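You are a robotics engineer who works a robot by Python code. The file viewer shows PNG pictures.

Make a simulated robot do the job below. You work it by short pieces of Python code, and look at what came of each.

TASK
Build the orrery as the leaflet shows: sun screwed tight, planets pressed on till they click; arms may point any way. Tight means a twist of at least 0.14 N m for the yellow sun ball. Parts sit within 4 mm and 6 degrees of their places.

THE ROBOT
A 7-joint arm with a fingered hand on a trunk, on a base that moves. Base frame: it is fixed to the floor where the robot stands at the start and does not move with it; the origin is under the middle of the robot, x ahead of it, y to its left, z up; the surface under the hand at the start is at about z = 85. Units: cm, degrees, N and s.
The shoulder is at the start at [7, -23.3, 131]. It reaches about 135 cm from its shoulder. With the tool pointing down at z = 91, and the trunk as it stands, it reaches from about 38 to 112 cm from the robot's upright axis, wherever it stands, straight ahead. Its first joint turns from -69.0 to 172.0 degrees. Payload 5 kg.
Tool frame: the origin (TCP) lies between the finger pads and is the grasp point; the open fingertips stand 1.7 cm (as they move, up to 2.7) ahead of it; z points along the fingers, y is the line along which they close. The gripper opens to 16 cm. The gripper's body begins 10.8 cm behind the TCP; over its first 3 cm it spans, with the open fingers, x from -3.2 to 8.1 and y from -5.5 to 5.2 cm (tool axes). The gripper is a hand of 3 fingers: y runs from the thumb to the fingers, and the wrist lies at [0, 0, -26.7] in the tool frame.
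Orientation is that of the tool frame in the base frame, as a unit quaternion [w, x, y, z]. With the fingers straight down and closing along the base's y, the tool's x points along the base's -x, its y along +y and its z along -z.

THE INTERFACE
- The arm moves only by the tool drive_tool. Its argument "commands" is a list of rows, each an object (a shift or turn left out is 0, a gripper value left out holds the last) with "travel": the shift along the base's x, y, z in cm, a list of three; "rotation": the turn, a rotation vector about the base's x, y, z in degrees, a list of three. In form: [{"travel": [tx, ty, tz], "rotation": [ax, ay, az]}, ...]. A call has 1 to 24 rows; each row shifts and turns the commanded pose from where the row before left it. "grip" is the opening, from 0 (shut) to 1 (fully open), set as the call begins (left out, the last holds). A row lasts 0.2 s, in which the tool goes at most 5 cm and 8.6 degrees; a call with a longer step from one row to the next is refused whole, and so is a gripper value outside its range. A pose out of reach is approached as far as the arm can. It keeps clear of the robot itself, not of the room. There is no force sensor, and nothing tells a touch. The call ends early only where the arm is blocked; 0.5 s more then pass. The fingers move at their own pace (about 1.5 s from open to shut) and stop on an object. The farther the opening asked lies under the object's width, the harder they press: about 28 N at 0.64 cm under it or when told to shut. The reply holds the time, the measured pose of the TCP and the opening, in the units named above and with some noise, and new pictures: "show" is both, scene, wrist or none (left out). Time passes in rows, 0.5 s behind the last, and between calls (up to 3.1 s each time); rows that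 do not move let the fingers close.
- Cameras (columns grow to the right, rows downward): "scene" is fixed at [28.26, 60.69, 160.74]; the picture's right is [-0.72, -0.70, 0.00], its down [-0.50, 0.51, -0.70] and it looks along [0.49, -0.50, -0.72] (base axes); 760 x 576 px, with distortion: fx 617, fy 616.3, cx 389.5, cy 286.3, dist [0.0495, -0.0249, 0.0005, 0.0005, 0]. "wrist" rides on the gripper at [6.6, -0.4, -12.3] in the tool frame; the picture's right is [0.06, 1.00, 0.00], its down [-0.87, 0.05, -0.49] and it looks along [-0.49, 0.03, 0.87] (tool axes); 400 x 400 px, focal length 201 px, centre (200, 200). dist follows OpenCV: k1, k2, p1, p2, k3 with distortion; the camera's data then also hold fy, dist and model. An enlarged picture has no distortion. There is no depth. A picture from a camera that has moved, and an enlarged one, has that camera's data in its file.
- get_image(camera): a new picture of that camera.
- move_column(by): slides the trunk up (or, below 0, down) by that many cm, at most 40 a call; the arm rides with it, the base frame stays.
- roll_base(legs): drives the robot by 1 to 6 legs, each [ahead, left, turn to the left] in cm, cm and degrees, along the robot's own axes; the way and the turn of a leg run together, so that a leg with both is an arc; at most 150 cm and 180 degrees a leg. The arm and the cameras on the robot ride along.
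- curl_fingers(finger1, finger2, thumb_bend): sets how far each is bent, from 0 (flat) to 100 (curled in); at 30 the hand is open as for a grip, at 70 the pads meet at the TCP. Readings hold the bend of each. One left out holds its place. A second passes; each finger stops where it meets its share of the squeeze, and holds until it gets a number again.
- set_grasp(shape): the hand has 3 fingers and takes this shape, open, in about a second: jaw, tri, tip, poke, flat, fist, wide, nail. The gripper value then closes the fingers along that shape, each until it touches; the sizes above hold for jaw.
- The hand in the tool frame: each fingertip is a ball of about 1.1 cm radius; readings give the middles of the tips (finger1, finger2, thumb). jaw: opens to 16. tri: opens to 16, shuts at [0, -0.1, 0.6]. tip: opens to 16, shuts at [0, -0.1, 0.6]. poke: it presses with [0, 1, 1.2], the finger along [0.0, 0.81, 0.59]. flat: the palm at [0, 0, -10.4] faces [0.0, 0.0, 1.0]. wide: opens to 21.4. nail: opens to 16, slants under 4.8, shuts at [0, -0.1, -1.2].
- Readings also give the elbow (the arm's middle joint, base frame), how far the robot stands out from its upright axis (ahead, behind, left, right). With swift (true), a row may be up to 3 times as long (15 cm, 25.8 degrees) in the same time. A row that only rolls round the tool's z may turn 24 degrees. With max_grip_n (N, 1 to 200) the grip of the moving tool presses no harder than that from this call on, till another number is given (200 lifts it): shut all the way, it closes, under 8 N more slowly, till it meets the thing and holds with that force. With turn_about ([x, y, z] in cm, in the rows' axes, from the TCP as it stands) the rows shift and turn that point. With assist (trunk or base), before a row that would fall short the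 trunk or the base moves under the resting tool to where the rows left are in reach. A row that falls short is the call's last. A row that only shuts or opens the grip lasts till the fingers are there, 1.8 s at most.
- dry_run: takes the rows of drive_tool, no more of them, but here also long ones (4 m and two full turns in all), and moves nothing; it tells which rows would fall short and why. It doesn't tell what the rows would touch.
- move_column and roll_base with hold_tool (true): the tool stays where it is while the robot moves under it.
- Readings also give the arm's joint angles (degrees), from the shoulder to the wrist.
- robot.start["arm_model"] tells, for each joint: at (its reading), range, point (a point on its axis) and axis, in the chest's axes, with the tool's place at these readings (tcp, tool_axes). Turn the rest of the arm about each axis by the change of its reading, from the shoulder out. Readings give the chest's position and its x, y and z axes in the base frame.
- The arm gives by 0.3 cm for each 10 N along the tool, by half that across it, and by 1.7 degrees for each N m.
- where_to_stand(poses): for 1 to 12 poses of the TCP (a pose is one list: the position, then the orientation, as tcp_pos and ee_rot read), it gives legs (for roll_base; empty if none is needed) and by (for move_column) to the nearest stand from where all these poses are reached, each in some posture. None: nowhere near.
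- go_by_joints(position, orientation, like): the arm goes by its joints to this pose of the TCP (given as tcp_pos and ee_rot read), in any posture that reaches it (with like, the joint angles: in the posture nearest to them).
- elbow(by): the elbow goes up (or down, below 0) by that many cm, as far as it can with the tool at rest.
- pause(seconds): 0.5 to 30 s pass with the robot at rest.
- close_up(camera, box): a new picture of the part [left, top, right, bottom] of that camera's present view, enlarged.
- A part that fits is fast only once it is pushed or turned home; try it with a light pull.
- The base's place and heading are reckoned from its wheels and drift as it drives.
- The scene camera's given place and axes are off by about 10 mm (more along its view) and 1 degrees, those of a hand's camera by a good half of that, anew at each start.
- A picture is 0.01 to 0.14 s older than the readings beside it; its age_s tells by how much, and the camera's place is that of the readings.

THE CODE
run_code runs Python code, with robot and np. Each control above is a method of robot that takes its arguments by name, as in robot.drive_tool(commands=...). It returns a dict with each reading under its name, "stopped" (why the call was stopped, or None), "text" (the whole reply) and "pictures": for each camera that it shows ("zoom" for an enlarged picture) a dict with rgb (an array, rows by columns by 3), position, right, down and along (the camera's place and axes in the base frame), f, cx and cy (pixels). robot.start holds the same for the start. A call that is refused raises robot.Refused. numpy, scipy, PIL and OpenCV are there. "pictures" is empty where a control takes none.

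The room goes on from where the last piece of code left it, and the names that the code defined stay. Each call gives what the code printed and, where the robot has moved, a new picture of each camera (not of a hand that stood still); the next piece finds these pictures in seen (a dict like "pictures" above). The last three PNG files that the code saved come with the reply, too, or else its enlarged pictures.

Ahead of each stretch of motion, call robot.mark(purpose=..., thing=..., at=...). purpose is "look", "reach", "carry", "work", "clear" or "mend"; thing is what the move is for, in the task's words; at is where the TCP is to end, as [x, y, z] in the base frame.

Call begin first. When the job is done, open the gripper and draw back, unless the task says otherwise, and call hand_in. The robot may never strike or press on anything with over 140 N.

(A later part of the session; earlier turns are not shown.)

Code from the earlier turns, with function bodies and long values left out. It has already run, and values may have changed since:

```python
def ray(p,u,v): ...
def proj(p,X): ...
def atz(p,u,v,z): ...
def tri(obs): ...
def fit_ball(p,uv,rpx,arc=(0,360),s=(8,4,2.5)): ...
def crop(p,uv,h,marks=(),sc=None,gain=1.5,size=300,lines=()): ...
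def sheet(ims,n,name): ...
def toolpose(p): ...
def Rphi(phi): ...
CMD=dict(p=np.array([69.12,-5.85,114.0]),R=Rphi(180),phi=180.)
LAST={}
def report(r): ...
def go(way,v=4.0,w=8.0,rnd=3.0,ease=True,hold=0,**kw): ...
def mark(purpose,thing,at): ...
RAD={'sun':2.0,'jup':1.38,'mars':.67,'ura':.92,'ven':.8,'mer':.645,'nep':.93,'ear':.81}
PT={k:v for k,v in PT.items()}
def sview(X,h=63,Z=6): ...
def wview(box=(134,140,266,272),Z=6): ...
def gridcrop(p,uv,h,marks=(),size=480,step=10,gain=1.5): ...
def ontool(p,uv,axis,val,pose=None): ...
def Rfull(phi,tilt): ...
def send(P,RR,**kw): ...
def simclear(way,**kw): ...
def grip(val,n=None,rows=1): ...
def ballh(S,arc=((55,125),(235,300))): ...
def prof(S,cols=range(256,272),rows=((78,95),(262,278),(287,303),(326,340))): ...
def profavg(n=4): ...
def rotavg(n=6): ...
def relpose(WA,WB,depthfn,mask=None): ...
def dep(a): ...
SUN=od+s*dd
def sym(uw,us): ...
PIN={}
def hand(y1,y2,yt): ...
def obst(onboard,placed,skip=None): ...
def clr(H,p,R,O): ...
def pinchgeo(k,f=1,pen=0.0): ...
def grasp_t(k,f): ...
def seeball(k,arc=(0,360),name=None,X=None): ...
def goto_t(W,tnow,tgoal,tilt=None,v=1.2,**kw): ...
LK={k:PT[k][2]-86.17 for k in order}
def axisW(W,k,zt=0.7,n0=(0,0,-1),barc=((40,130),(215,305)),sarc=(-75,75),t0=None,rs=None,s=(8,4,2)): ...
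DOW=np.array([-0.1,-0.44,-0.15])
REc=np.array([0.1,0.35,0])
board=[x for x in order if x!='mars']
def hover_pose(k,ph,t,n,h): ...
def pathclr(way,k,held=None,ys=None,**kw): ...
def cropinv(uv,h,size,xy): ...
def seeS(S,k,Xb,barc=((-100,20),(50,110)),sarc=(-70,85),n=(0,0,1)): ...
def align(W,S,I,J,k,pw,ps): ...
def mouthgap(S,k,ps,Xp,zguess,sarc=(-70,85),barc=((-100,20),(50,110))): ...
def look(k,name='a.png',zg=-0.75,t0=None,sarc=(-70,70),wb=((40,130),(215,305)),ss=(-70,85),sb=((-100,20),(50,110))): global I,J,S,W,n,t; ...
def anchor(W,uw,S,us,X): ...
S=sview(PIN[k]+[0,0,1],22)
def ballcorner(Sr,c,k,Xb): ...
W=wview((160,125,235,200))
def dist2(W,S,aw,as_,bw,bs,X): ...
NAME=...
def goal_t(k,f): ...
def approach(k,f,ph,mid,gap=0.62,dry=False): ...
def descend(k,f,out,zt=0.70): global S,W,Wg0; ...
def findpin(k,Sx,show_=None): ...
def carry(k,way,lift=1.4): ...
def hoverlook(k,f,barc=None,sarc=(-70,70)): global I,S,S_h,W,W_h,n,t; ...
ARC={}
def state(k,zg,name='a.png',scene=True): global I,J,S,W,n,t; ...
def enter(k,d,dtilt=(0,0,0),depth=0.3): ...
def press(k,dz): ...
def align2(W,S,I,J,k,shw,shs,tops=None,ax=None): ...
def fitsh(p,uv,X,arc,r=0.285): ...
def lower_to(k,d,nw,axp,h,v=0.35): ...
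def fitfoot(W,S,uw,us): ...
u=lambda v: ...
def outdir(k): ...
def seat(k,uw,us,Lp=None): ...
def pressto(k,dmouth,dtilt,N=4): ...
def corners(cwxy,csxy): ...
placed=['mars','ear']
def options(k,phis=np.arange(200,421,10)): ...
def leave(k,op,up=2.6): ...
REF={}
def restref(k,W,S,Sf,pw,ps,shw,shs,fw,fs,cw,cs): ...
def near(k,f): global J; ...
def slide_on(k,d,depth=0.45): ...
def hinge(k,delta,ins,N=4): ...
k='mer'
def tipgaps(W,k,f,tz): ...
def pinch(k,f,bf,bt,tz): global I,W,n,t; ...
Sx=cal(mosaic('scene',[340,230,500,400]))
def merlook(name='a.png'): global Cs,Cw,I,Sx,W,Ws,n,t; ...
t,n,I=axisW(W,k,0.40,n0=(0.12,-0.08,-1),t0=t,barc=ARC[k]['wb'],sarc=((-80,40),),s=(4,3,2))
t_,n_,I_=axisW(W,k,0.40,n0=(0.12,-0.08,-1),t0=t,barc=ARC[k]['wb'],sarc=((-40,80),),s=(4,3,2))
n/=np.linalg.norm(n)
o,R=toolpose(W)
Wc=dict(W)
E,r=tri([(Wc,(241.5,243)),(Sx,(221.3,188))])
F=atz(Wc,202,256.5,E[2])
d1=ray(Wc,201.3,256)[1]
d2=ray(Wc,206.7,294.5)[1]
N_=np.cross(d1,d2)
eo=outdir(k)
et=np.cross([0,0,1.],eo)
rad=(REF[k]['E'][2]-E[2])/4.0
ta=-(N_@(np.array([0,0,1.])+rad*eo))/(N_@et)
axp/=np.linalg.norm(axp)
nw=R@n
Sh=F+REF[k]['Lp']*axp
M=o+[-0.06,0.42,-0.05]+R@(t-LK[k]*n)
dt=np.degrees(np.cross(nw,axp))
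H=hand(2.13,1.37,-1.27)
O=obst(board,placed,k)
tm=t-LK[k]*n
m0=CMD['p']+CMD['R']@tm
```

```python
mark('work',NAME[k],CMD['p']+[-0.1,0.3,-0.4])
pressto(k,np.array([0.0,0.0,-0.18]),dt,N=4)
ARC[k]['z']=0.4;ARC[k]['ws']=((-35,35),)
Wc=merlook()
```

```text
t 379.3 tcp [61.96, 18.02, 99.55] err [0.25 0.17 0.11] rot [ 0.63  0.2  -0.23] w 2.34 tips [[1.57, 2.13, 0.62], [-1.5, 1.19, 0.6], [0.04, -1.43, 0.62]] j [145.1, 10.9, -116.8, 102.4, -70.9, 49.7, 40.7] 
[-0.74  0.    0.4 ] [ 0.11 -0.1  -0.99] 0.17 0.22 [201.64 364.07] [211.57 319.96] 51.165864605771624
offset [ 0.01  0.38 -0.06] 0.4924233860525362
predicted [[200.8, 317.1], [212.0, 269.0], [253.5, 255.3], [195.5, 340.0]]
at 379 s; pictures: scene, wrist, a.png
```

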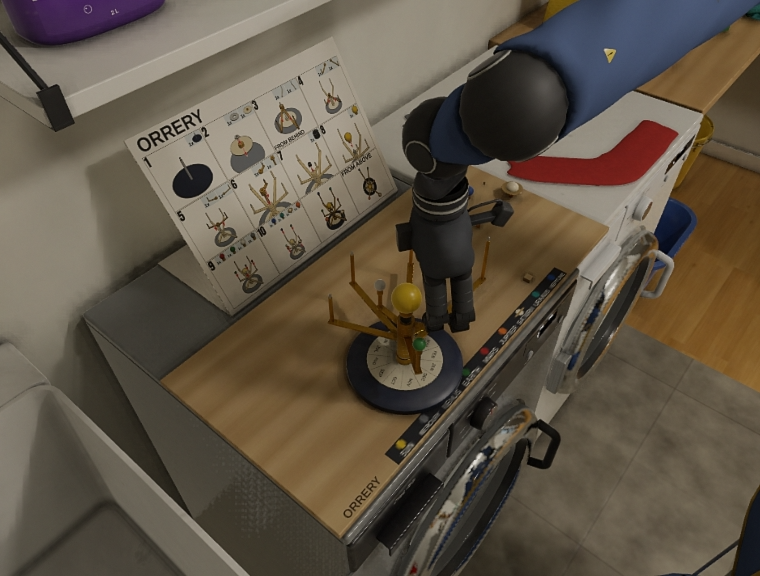

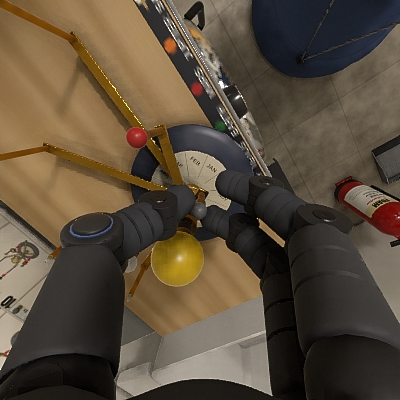

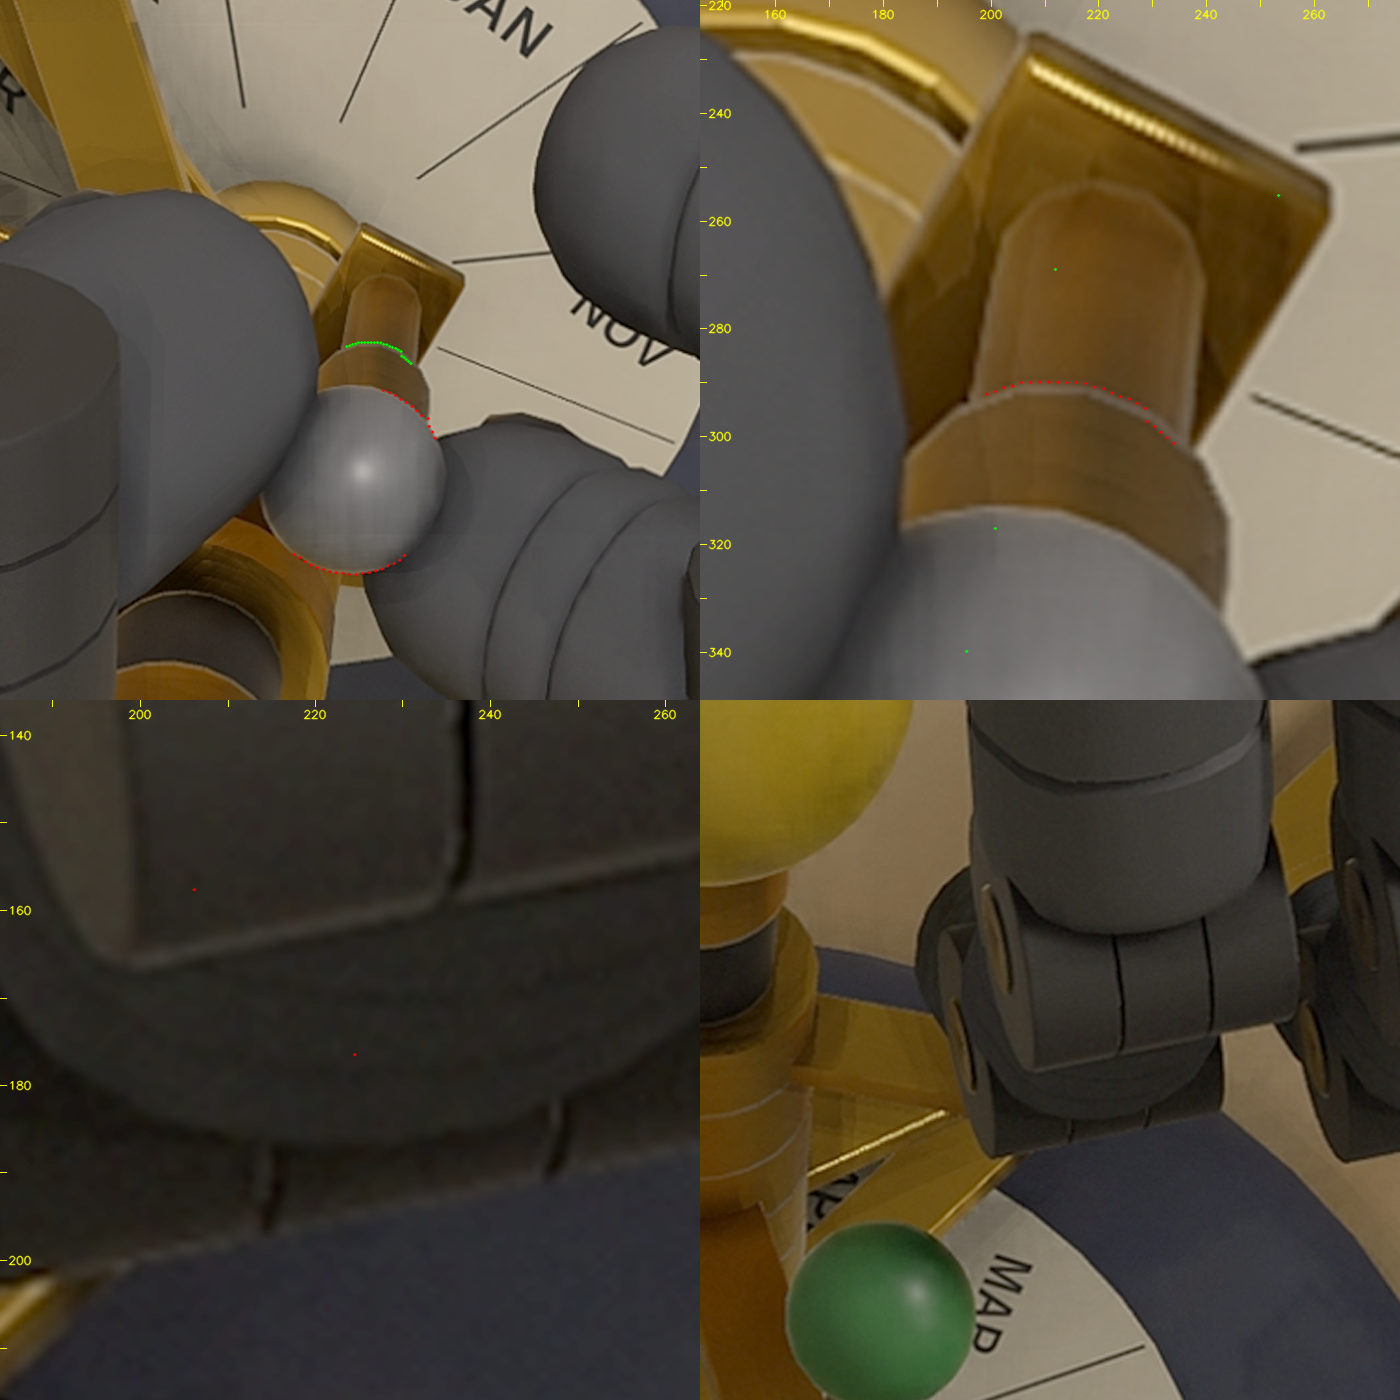

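```python
p_seat=CMD['p'].copy();o,R=toolpose(W)
pressto(k,np.array([0.0,0.0,-0.18]),np.degrees(np.cross([0,0,1.],R[:,1]*0.03))*[1,1,0],N=2)
Wp=W;Wc=merlook()
```

```text
t 379.9 tcp [61.78, 18.22, 99.46] err [0.12 0.34 0.2 ] rot [ 0.42  0.62 -0.35] w 2.33 tips [[1.57, 2.13, 0.62], [-1.5, 1.19, 0.6], [0.04, -1.43, 0.62]] j [145.5, 9.9, -117.1, 102.5, -71.5, 49.1, 40.8] 
[-0.75  0.02  0.4 ] [ 0.11 -0.08 -0.99] 0.15 0.59 [203.09 364.54] [210.7  320.43] 51.41017922607431
offset [ 0.06  0.53 -0.24] 0.43306993004949845
predicted [[193.1, 312.2], [208.8, 264.6], [251.2, 251.0], [185.6, 334.9]]
at 380 s; pictures: scene, wrist, a.png
```

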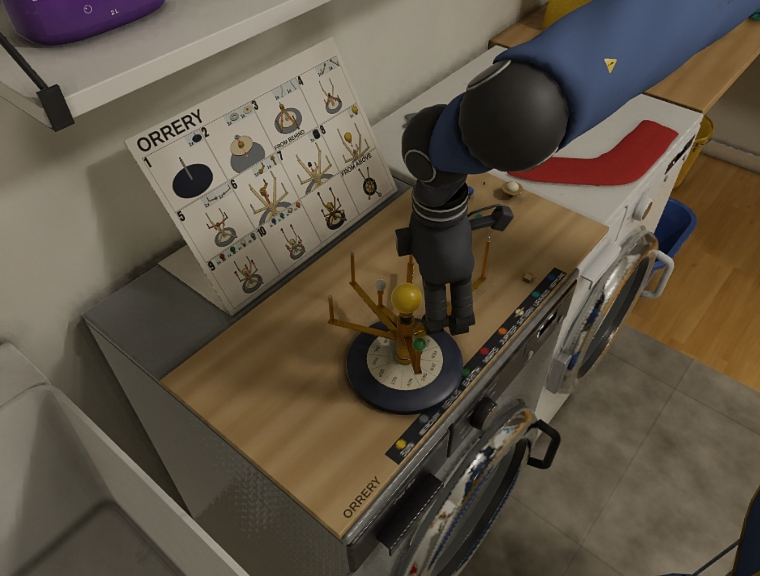

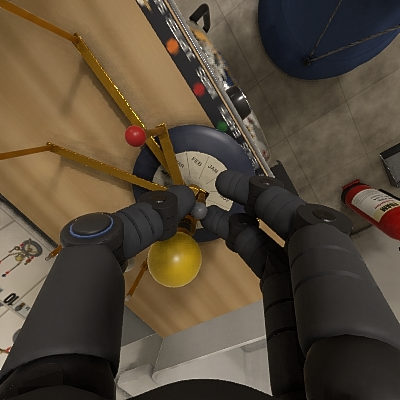

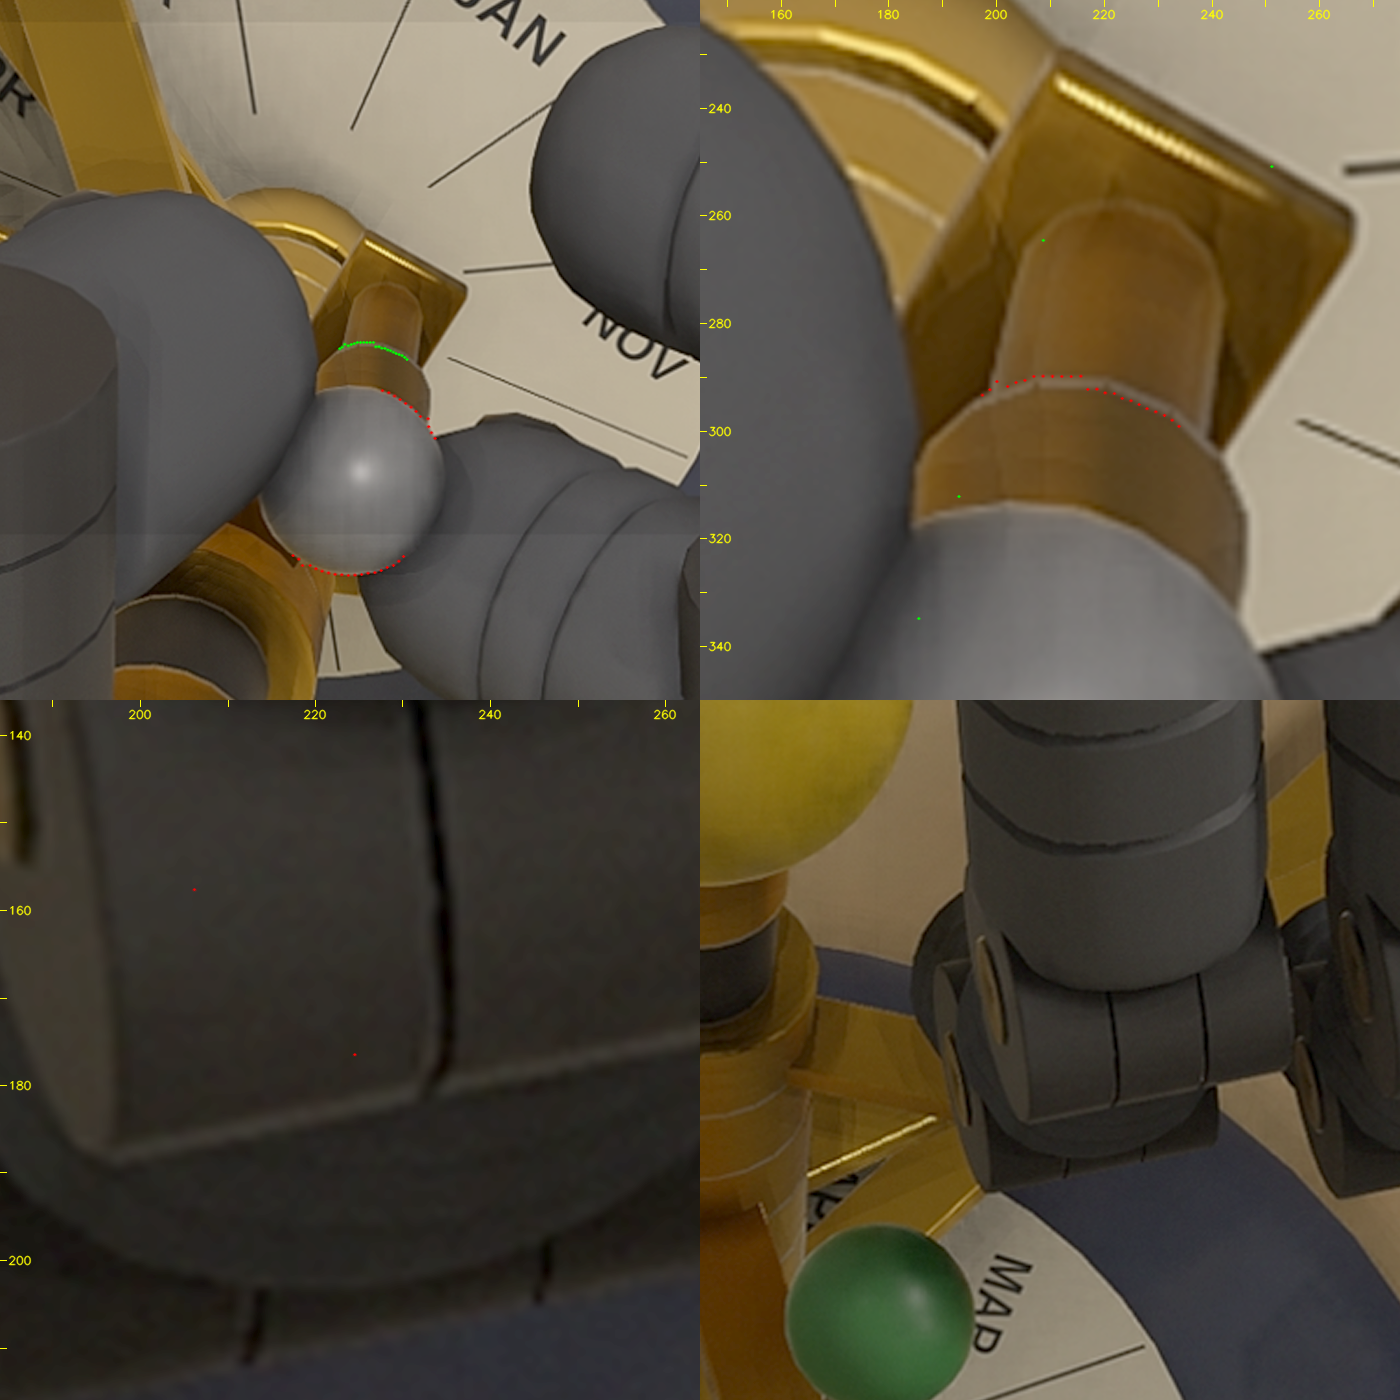

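```python
W_pr,Sx_pr=W,Sx
mark('work',NAME[k],CMD['p']+[0,0,0.55])
pressto(k,np.array([0.02,0.0,0.55]),np.zeros(3),N=3)
Wc=merlook()
sheet([gridcrop(W_pr,(220,280),80,size=700),gridcrop(W,(220,280),80,size=700),crop(Sx_pr,(130,150),130,size=700),crop(Sx,(130,150),130,size=700)],2,'a.png')
```

```text
t 380.8 tcp [61.88, 18.03, 99.93] err [0.2  0.15 0.12] rot [ 0.42  0.62 -0.35] w 2.37 tips [[1.57, 2.13, 0.62], [-1.5, 1.19, 0.6], [0.05, -1.54, 0.57]] j [145.8, 9.9, -117.1, 102.2, -71.8, 49.4, 40.4] 
[-0.76 -0.02  0.4 ] [ 0.08 -0.12 -0.99] 0.22 0.14 [199.9  365.06] [211.53 318.51] 51.17016070229546
offset [-0.09  0.04  0.28] 0.42608509774177605
predicted [[204.6, 318.1], [218.3, 272.7], [258.3, 259.8], [198.2, 339.6]]
at 381 s; pictures: scene, wrist, a.png
```

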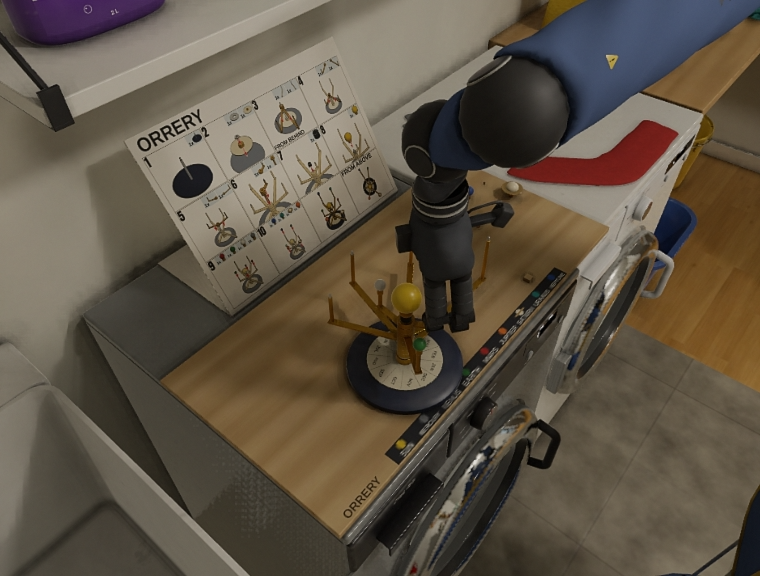

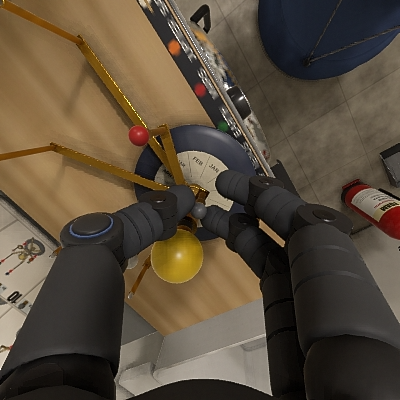

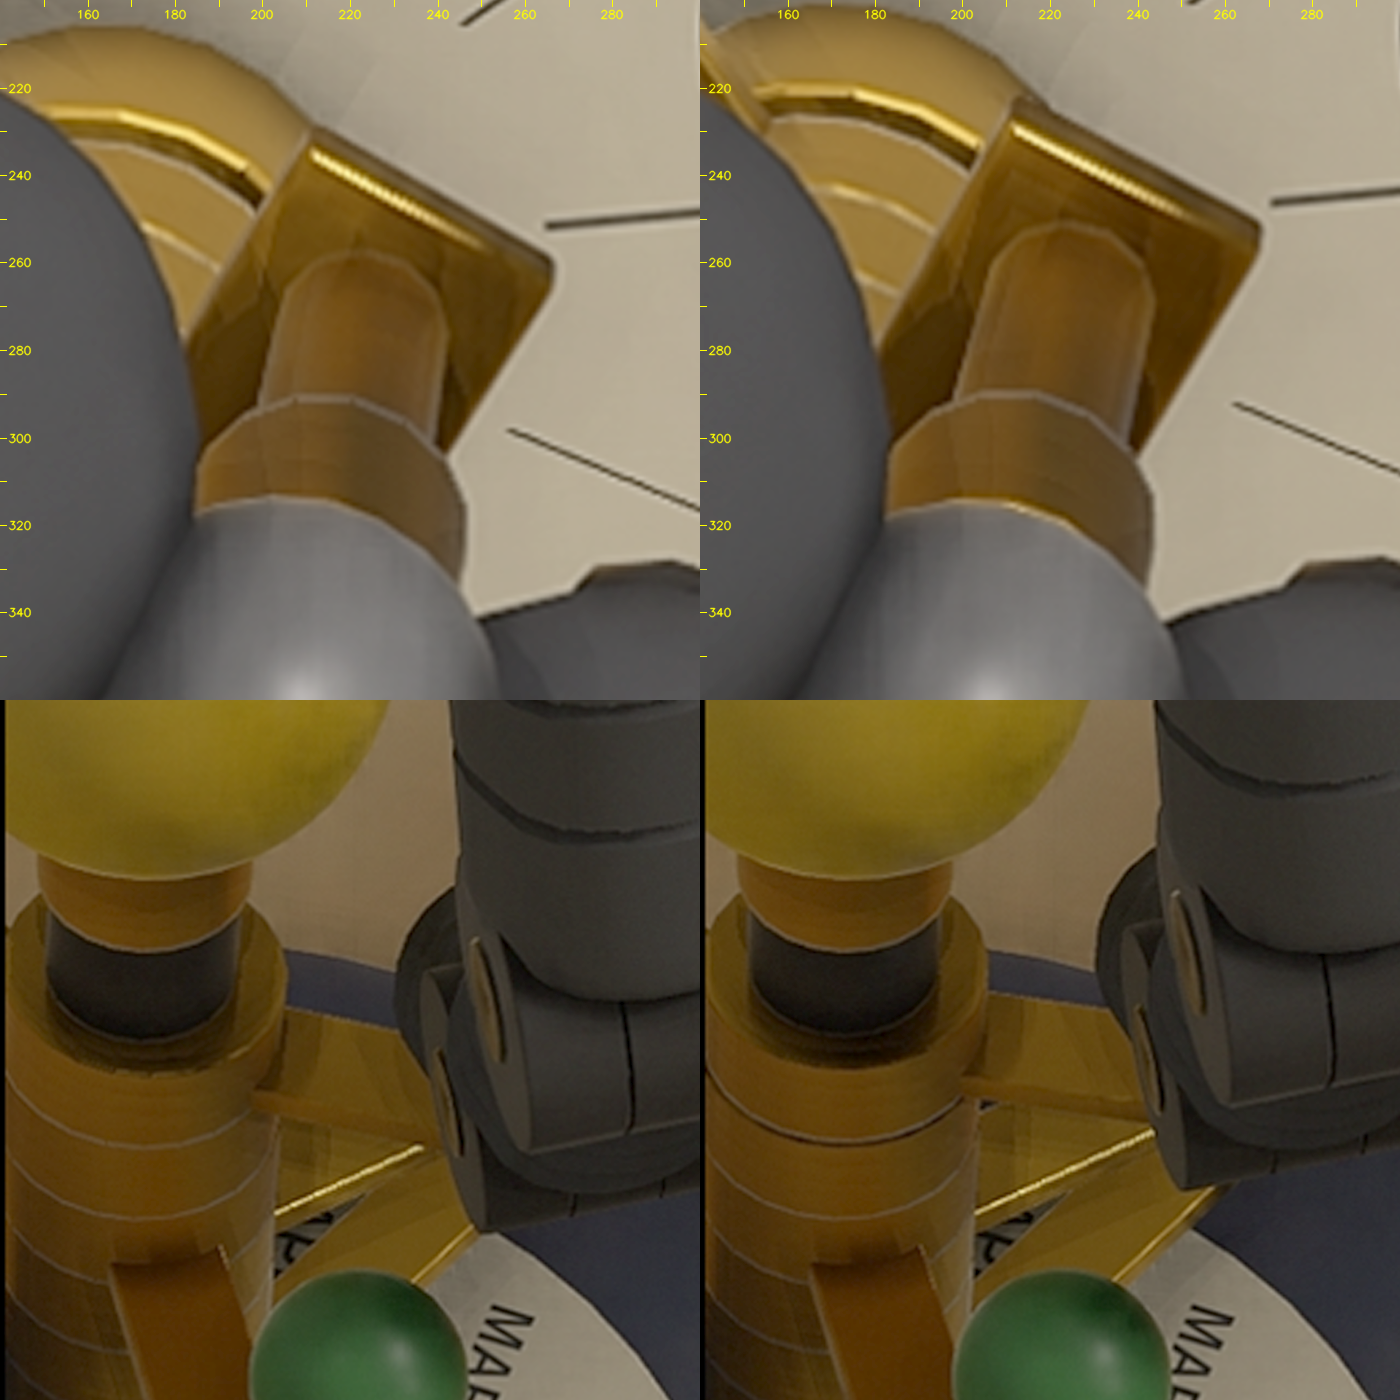

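```python
W_p1,Sx_p1=W,Sx
pressto(k,np.array([0.03,0.015,0.14]),np.zeros(3),N=1)
Wc=merlook()
sheet([gridcrop(W_p1,(220,280),80,size=700),gridcrop(W,(220,280),80,size=700),crop(Sx_p1,(130,150),130,size=700),crop(Sx,(130,150),130,size=700)],2,'a.png')
```

```text
t 381.2 tcp [61.92, 18.14, 100.03] err [0.21 0.25 0.08] rot [ 0.32  0.56 -0.35] w 2.36 tips [[1.57, 2.13, 0.62], [-1.5, 1.19, 0.6], [0.05, -1.54, 0.57]] j [145.8, 9.8, -117.1, 102.1, -71.8, 49.6, 40.3] 
[-0.74 -0.03  0.4 ] [ 0.07 -0.08 -0.99] 0.32 0.59 [199.54 363.53] [207.57 315.98] 51.38560214077653
offset [ 0.11  0.49 -0.13] 0.3021412217039483
predicted [[204.2, 300.7], [218.3, 255.7], [259.4, 242.4], [197.5, 322.0]]
at 381 s; pictures: scene, wrist, a.png
```

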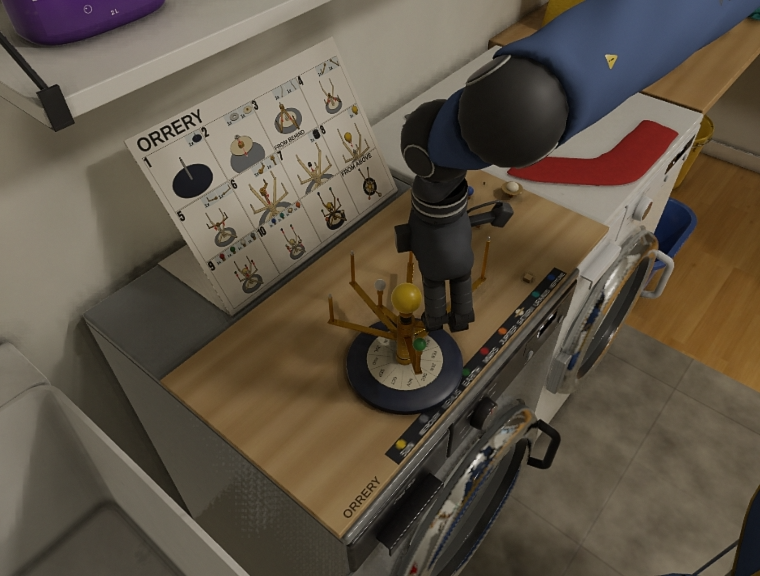

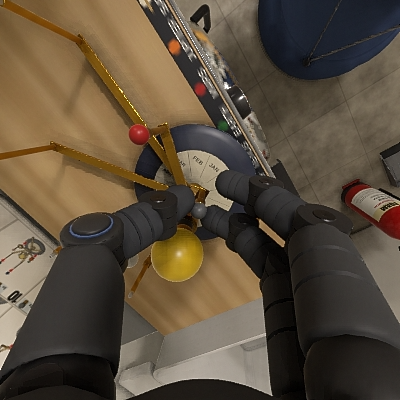

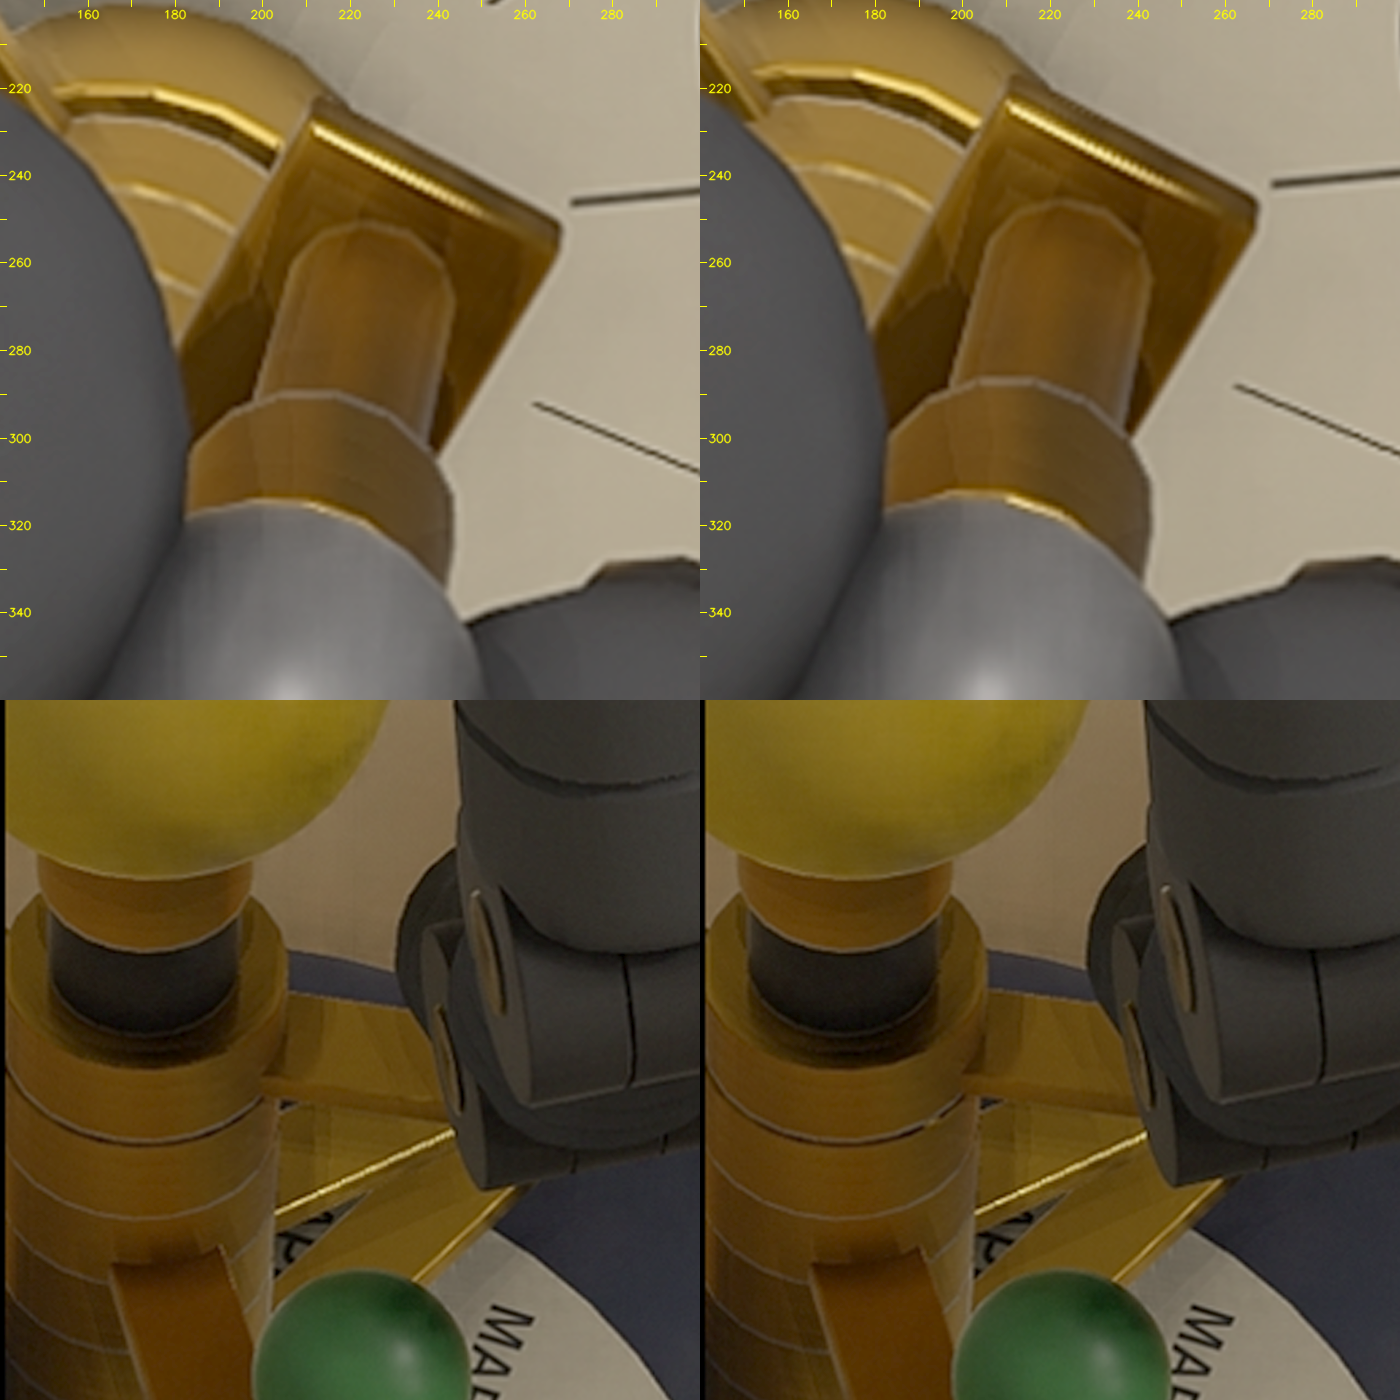

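```python
PIN['mer']=REF['mer']['T']+np.array([-0.33,0.4,0]);placed.append('mer')
options('nep')
print(CMD['tilt'],CMD['p'])
# clearance of the opened hand on the way up
for op in(0.11,0.13,0.15):
    y=1.1+8*op;H=hand(y,y,-y-0.1);O=obst(board,placed,'mer')
    print(op,[round(clr(H,CMD['p']-DOW+[0,0,dz],CMD['R'],O),2) for dz in(-0.35,0,0.5,1,2,3,4)])
```

```text
200  210  220  230  240  250  260  270  280  290  300  310  320  330  340  350  360  370  380  390  400  410  420
1 pick    2.6  2.3  2.2  2.2  2.3  1.9  1.7  1.7  1.4  1.1  0.8  0.7  0.9  0.6  0.3  0.2  0.4  0.8  1.5  2.3  2.7  2.8  3.0
1 place   5.7  5.4  5.2  5.2  5.4  5.8  6.3  7.0  7.1  7.0  7.0  7.2  7.5  7.0  6.7  6.3  6.1  6.0  6.1  6.4  6.9  7.5  8.0
2 pick    1.7  1.7  2.0  2.3  2.1  2.0  1.2  0.6  0.3  0.2  0.4  0.8  0.8  0.7  0.9  1.2  1.6  2.3  3.0  3.5  3.2  2.9  2.7
2 place   5.7  5.6  5.8  6.2  6.6  7.2  7.8  8.2  7.8  7.4  7.1  7.0  7.0  7.1  7.3  7.3  6.7  6.3  6.1  6.0  6.1  6.4  6.8
[-6.21 -2.21  0.  ] [61.71 17.89 99.95]
0.11 [0.74, 0.81, 0.95, 0.94, 1.05, 1.38, 1.79]
0.13 [0.71, 0.85, 0.99, 0.97, 1.09, 1.42, 1.89]
0.15 [0.63, 0.79, 1.03, 1.01, 1.12, 1.46, 1.97]
at 381 s; pictures: none, as the robot has not moved
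```

```python
def geo3(k):
    r=RAD[k];dy=np.sqrt((r+1.02)**2-1.5**2);dt_=r+1.17;s=(dy+dt_-2.3)/2
    return np.array([0,1.1+s-dy,0.7]),s
def options3(k,phis=np.arange(200,421,10),gap=0.6):
    print('     ',' '.join('%4d'%x for x in phis));t_,s=geo3(k);yo=1.1+s+gap;H=hand(yo,yo,-yo-0.1);O=obst(board,placed,k)
    a=[min(clr(H,PT[k]-Rphi(ph)@t_+[0,0,dz],Rphi(ph),O) for dz in(0,0.7,1.5)) for ph in phis]
    C=PIN[k]+[0,0,LK[k]-0.74];b=[min(clr(H,C-Rphi(ph)@t_+[0,0,dz],Rphi(ph),O) for dz in(-2,-0.4,0,0.7,1.5,2.5)) for ph in phis]
    print('pick ',' '.join('%4.1f'%min(x,9) for x in a));print('place',' '.join('%4.1f'%min(x,9) for x in b))
for kk in board: print(kk,geo3(kk))
options3('nep')
ph=250;tg,s=geo3('nep');pg=PT['nep']+DOW-Rphi(ph)@tg;tl=-REc
p0=CMD['p'].copy();CMD['p']=p0+[0,0,0.5]
way=[(p0+[-0.1,0,3.0],237,CMD['tilt']),(p0+[0.5,-2,5.6],238,CMD['tilt']*0.6),(np.array([76,-6,105.0]),245,tl),(pg+[0,0,7],ph,tl),(pg+[0,0,2.2],ph,tl)]
yo=1.1+s+0.6;k0=k
H=hand(yo,yo,-yo-0.1);print(pathclr(way,'mer',ys=(yo,yo,-yo-.1),v=4,rnd=2.5),pathclr(way,'nep',ys=(yo,yo,-yo-.1),v=4,rnd=2.5));simclear(way,v=4,rnd=2.5)
CMD['p']=p0;print((s+0.6)*2/16)
```

```text
nep (array([0.  , 0.38, 0.7 ]), np.float64(0.5229967897188559))
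ura (array([0.  , 0.38, 0.7 ]), np.float64(0.5229967897188559))
sat (array([0.  , 0.33, 0.7 ]), np.float64(0.7940440038671299))
jup (array([0.  , 0.29, 0.7 ]), np.float64(1.0731463301100206))
       200  210  220  230  240  250  260  270  280  290  300  310  320  330  340  350  360  370  380  390  400  410  420
pick   2.5  2.4  2.5  2.8  2.7  2.5  2.0  1.5  1.2  1.0  1.0  1.3  1.4  1.1  1.0  1.1  1.3  1.7  2.2  2.9  2.8  2.6  2.7
place  5.6  5.3  5.3  5.6  6.0  6.6  7.1  7.2  6.7  6.3  6.1  6.2  6.4  6.9  6.8  6.1  5.5  5.2  5.1  5.3  5.7  6.3  7.0
clearance [1.  1.6 3.  4.3 4.7 6.  5.9 6.8 8.7 9.9 9.3 7.1 4.9 2.3 1.3]
clearance [ 0.5  1.6  3.   4.3  4.7  7.   9.   9.3 10.6 11.6  9.3  7.7  5.7  3.8  3.3]
1.0274059336893808 0.5004357323277662
shelf room min 6.37 end 8.8 [ 144.   33. -145.   97.  -67.   40.   -7.]
0.14037459871485697
at 381 s; pictures: none, as the robot has not moved
```

```python
p0=CMD['p'].copy();mark('clear',NAME['mer'],p0+[-0.1,0.1,3.0])
send([p0+[-0.04,-0.02,-0.28],p0+[-0.04,-0.02,-0.3],p0+[-0.04,0,0.5],p0+[-0.08,0.05,1.7],p0+[-0.1,0.1,3.0]],[CMD['R']]*5,grip=0.14)
k='nep';board=['nep','ura','sat','jup']
way=[(p0+[0.5,-1.5,5.8],238,CMD['tilt']*0.6),(np.array([76,-6,105.0]),245,tl),(pg+[0,0,7],ph,tl),(pg+[0,0,2.2],ph,tl)]
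c=pathclr(way,'nep',v=4,rnd=2.5);s_=simclear(way,v=4,rnd=2.5)
if c>0.8 and s_>2.2:
    mark('reach',NAME[k],pg);go(way,v=4,rnd=2.5,max_grip_n=16)
    out=seeball(k)
    Sx=sview(PIN['mer']-[0,0,0.5],34)
    sheet([crop(out[0],out[3],220,size=700),crop(Sx,proj(Sx,PIN['mer']-[0,0,0.5])[0],150,size=700)],2,'a.png')
```

```text
t 382.8 tcp [61.66, 18.24, 103.05] err [0.05 0.25 0.1 ] rot [ 0.12  0.2  -0.18] w 2.23 tips [[1.44, 2.24, 0.61], [-1.51, 2.19, 0.69], [-0.01, -2.28, 0.52]] j [148.3, 8.8, -118.0, 99.9, -73.0, 52.4, 37.6] 
clearance [ 1.7  2.4  4.   4.5  6.3  8.7  9.1 10.3 11.9  9.5  7.8  5.9  3.8  3.3]
shelf room min 6.37 end 8.84 [ 144.   33. -145.   97.  -66.   41.   -6.]
t 386.2 tcp [84.12, -16.12, 90.86] err [0.05 0.25 0.18] rot [ 0.07  0.19 -0.2 ] w 2.23 tips [[1.44, 2.24, 0.61], [-1.51, 2.19, 0.69], [-0.01, -2.28, 0.52]] j [143.1, 33.8, -141.4, 96.0, -70.2, 39.5, -7.5] 
nep in tool by z [0.02 0.35 2.92] by size [0.08 0.34 2.79] e 0.53
at 386 s; pictures: scene, wrist, a.png
```

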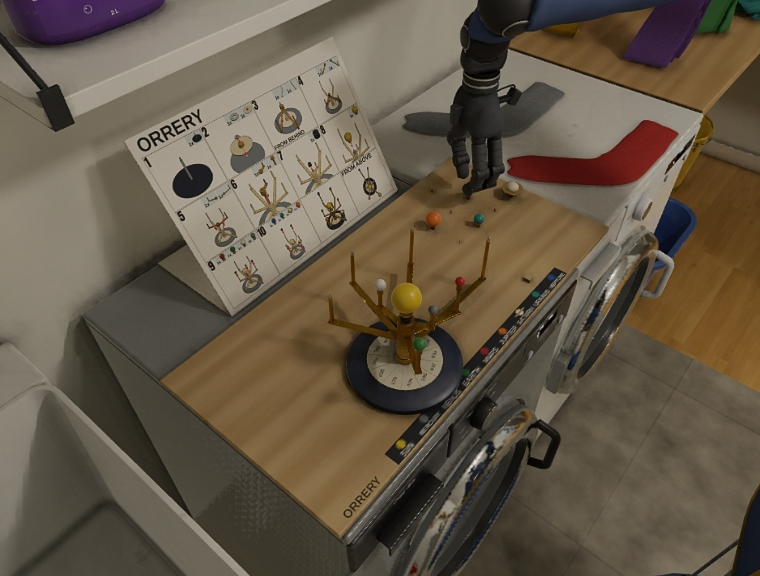

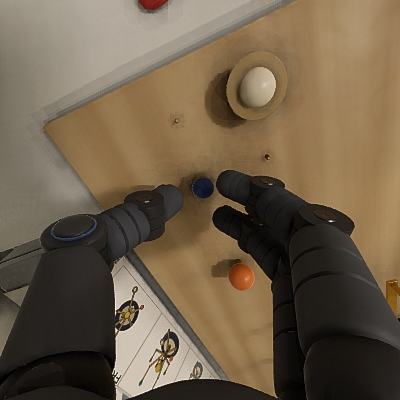

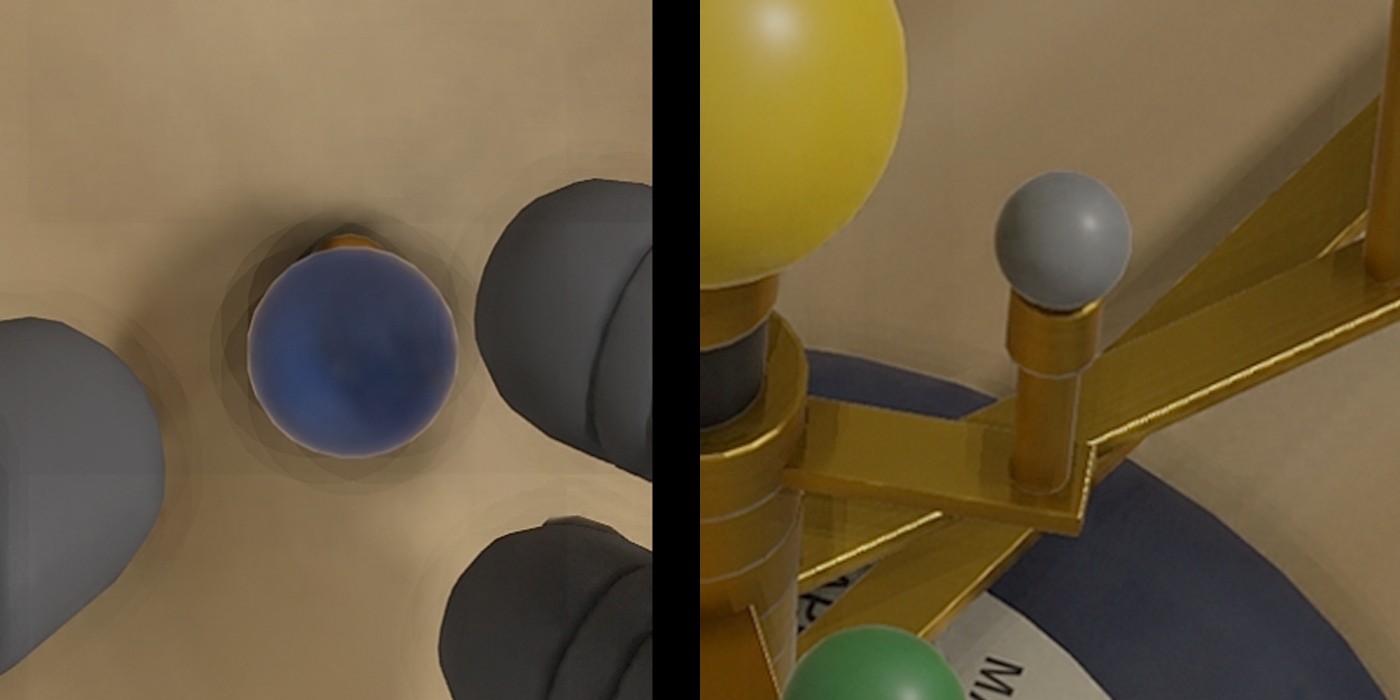

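```python
def descend3(k,out,zt=0.75):
    global W,S,Wg0
    W,tz,ts,uv=out;ft=np.array(LAST['fingertips']);r=RAD[k];hx=(ft[0,0]-ft[1,0])/2;dy=np.sqrt((r+1.02)**2-hx**2)
    tg=np.array([ft[:2,0].mean(),(ft[:2,1].mean()-dy+ft[2,1]+r+1.17)/2+0.01,zt])
    goto_t(W,0.8*tz+0.2*ts,tg)
    W,tz,ts,uv=seeball(k);Wg0=W;print('goal',tg)
    o,R=toolpose(W);ub,ab,Eb,eb=fit_ball(W,uv,RAD[k]*W['f']/((o+R@tz-W['position'])@W['along']),s=(8,4,2.5));Es=[Eb]
    for nm,X,r,arc in(('thumb',ft[2],1.17,(-70,40)),('f1',ft[0],1.02,(110,250)),('f2',ft[1],1.02,(130,260))):
        Xw=o+R@X;uu,aa,E,e=fit_ball(W,proj(W,Xw)[0],r*W['f']/((Xw-W['position'])@W['along']),arc=arc,s=(12,5,2.5));Es.append(E)
        print(nm,ontool(W,uu,2,X[2]),e)
    S=sview(PT[k],25);sheet([crop(W,uv,220,Es,size=700),crop(S,proj(S,PT[k])[0],110,size=700)],2,'a.png');return tz
tz=descend3(k,out)
```

```text
move [ 0.03 -0.07 -2.15]
t 387.6 tcp [84.17, -16.22, 88.63] err [0.07 0.22 0.09] rot [ 0.17  0.26 -0.2 ] w 2.23 tips [[1.44, 2.24, 0.61], [-1.51, 2.19, 0.69], [-0.01, -2.28, 0.52]] j [140.4, 35.8, -138.3, 96.7, -71.8, 36.5, -7.2] 
nep in tool by z [-0.05  0.38  0.74] by size [0.13 0.36 0.42] e 0.17
goal [-0.04  0.39  0.75]
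thumb [ 0.   -2.33  0.52] 0.36220068164936947
f1 [1.53 2.18 0.61] 0.439610699497905
f2 [-1.54  2.17  0.69] 0.433879376513417
at 388 s; pictures: scene, wrist, a.png
```

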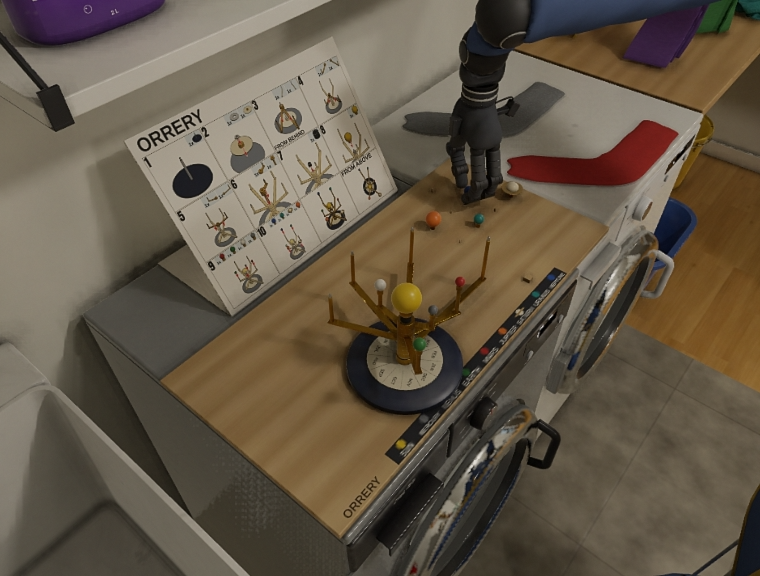

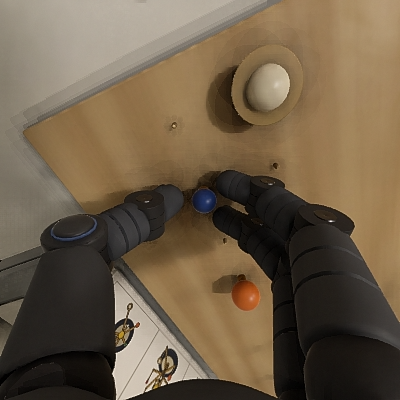

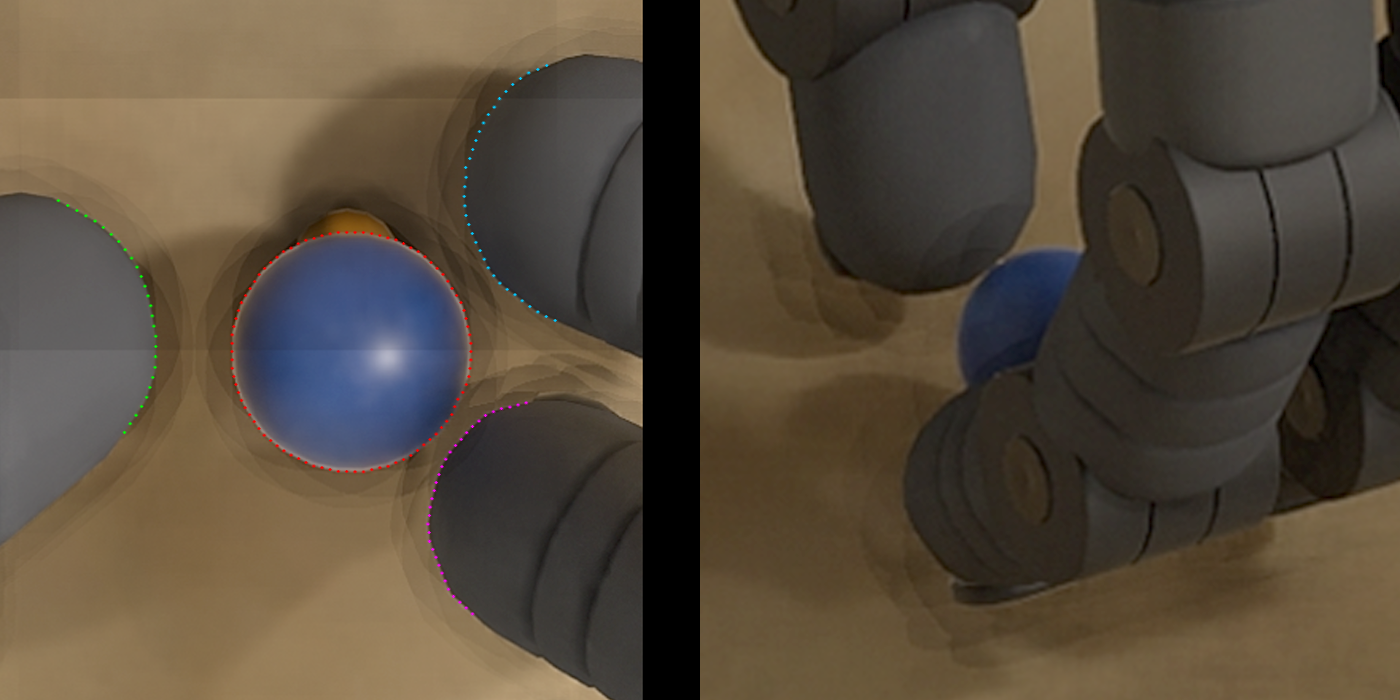

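```python
def grab3(k,tz,N=16,val=0.0):
    global W,t,n,I
    zt=float(tz[2]);t0,n0,I0=axisW(Wg0,k,zt,t0=tz,barc=(0,360),sarc=(-40,40));print('before',t0,n0,I0['es'],I0['uv'],I0['al']*Wg0['f'])
    grip(val,N)
    W=wview((170,165,238,233));wb=((75,150),(205,285))
    t,n,I=axisW(W,k,zt,t0=tz,n0=n0,barc=wb,sarc=(-40,40));print('after',t,n,I['e'],I['es'],I['al']*W['f'])
    sheet([crop(Wg0,I0['uv'],130,[I0['E'],I0['Es']],size=600),crop(W,I['uv'],130,[I['E'],I['Es']],size=600)],2,'a.png')
grab3(k,tz)
```

```text
before [-0.05  0.38  0.74] [ 0.01 -0.02 -1.  ] 0.49 [264.57 394.99] 75.1532743090203
t 388.7 tcp [84.19, -16.21, 88.61] err [0.09 0.23 0.07] rot [ 0.17  0.26 -0.2 ] w 0.66 tips [[1.52, 1.35, 0.62], [-1.49, 1.07, 0.61], [0.06, -1.41, 0.4]] j [140.3, 35.8, -138.3, 96.7, -71.8, 36.5, -7.2] 
after [-0.    0.42  0.74] [ 0.02  0.02 -1.  ] 0.2 0.46 75.42781497170581
at 389 s; pictures: scene, wrist, a.png
```

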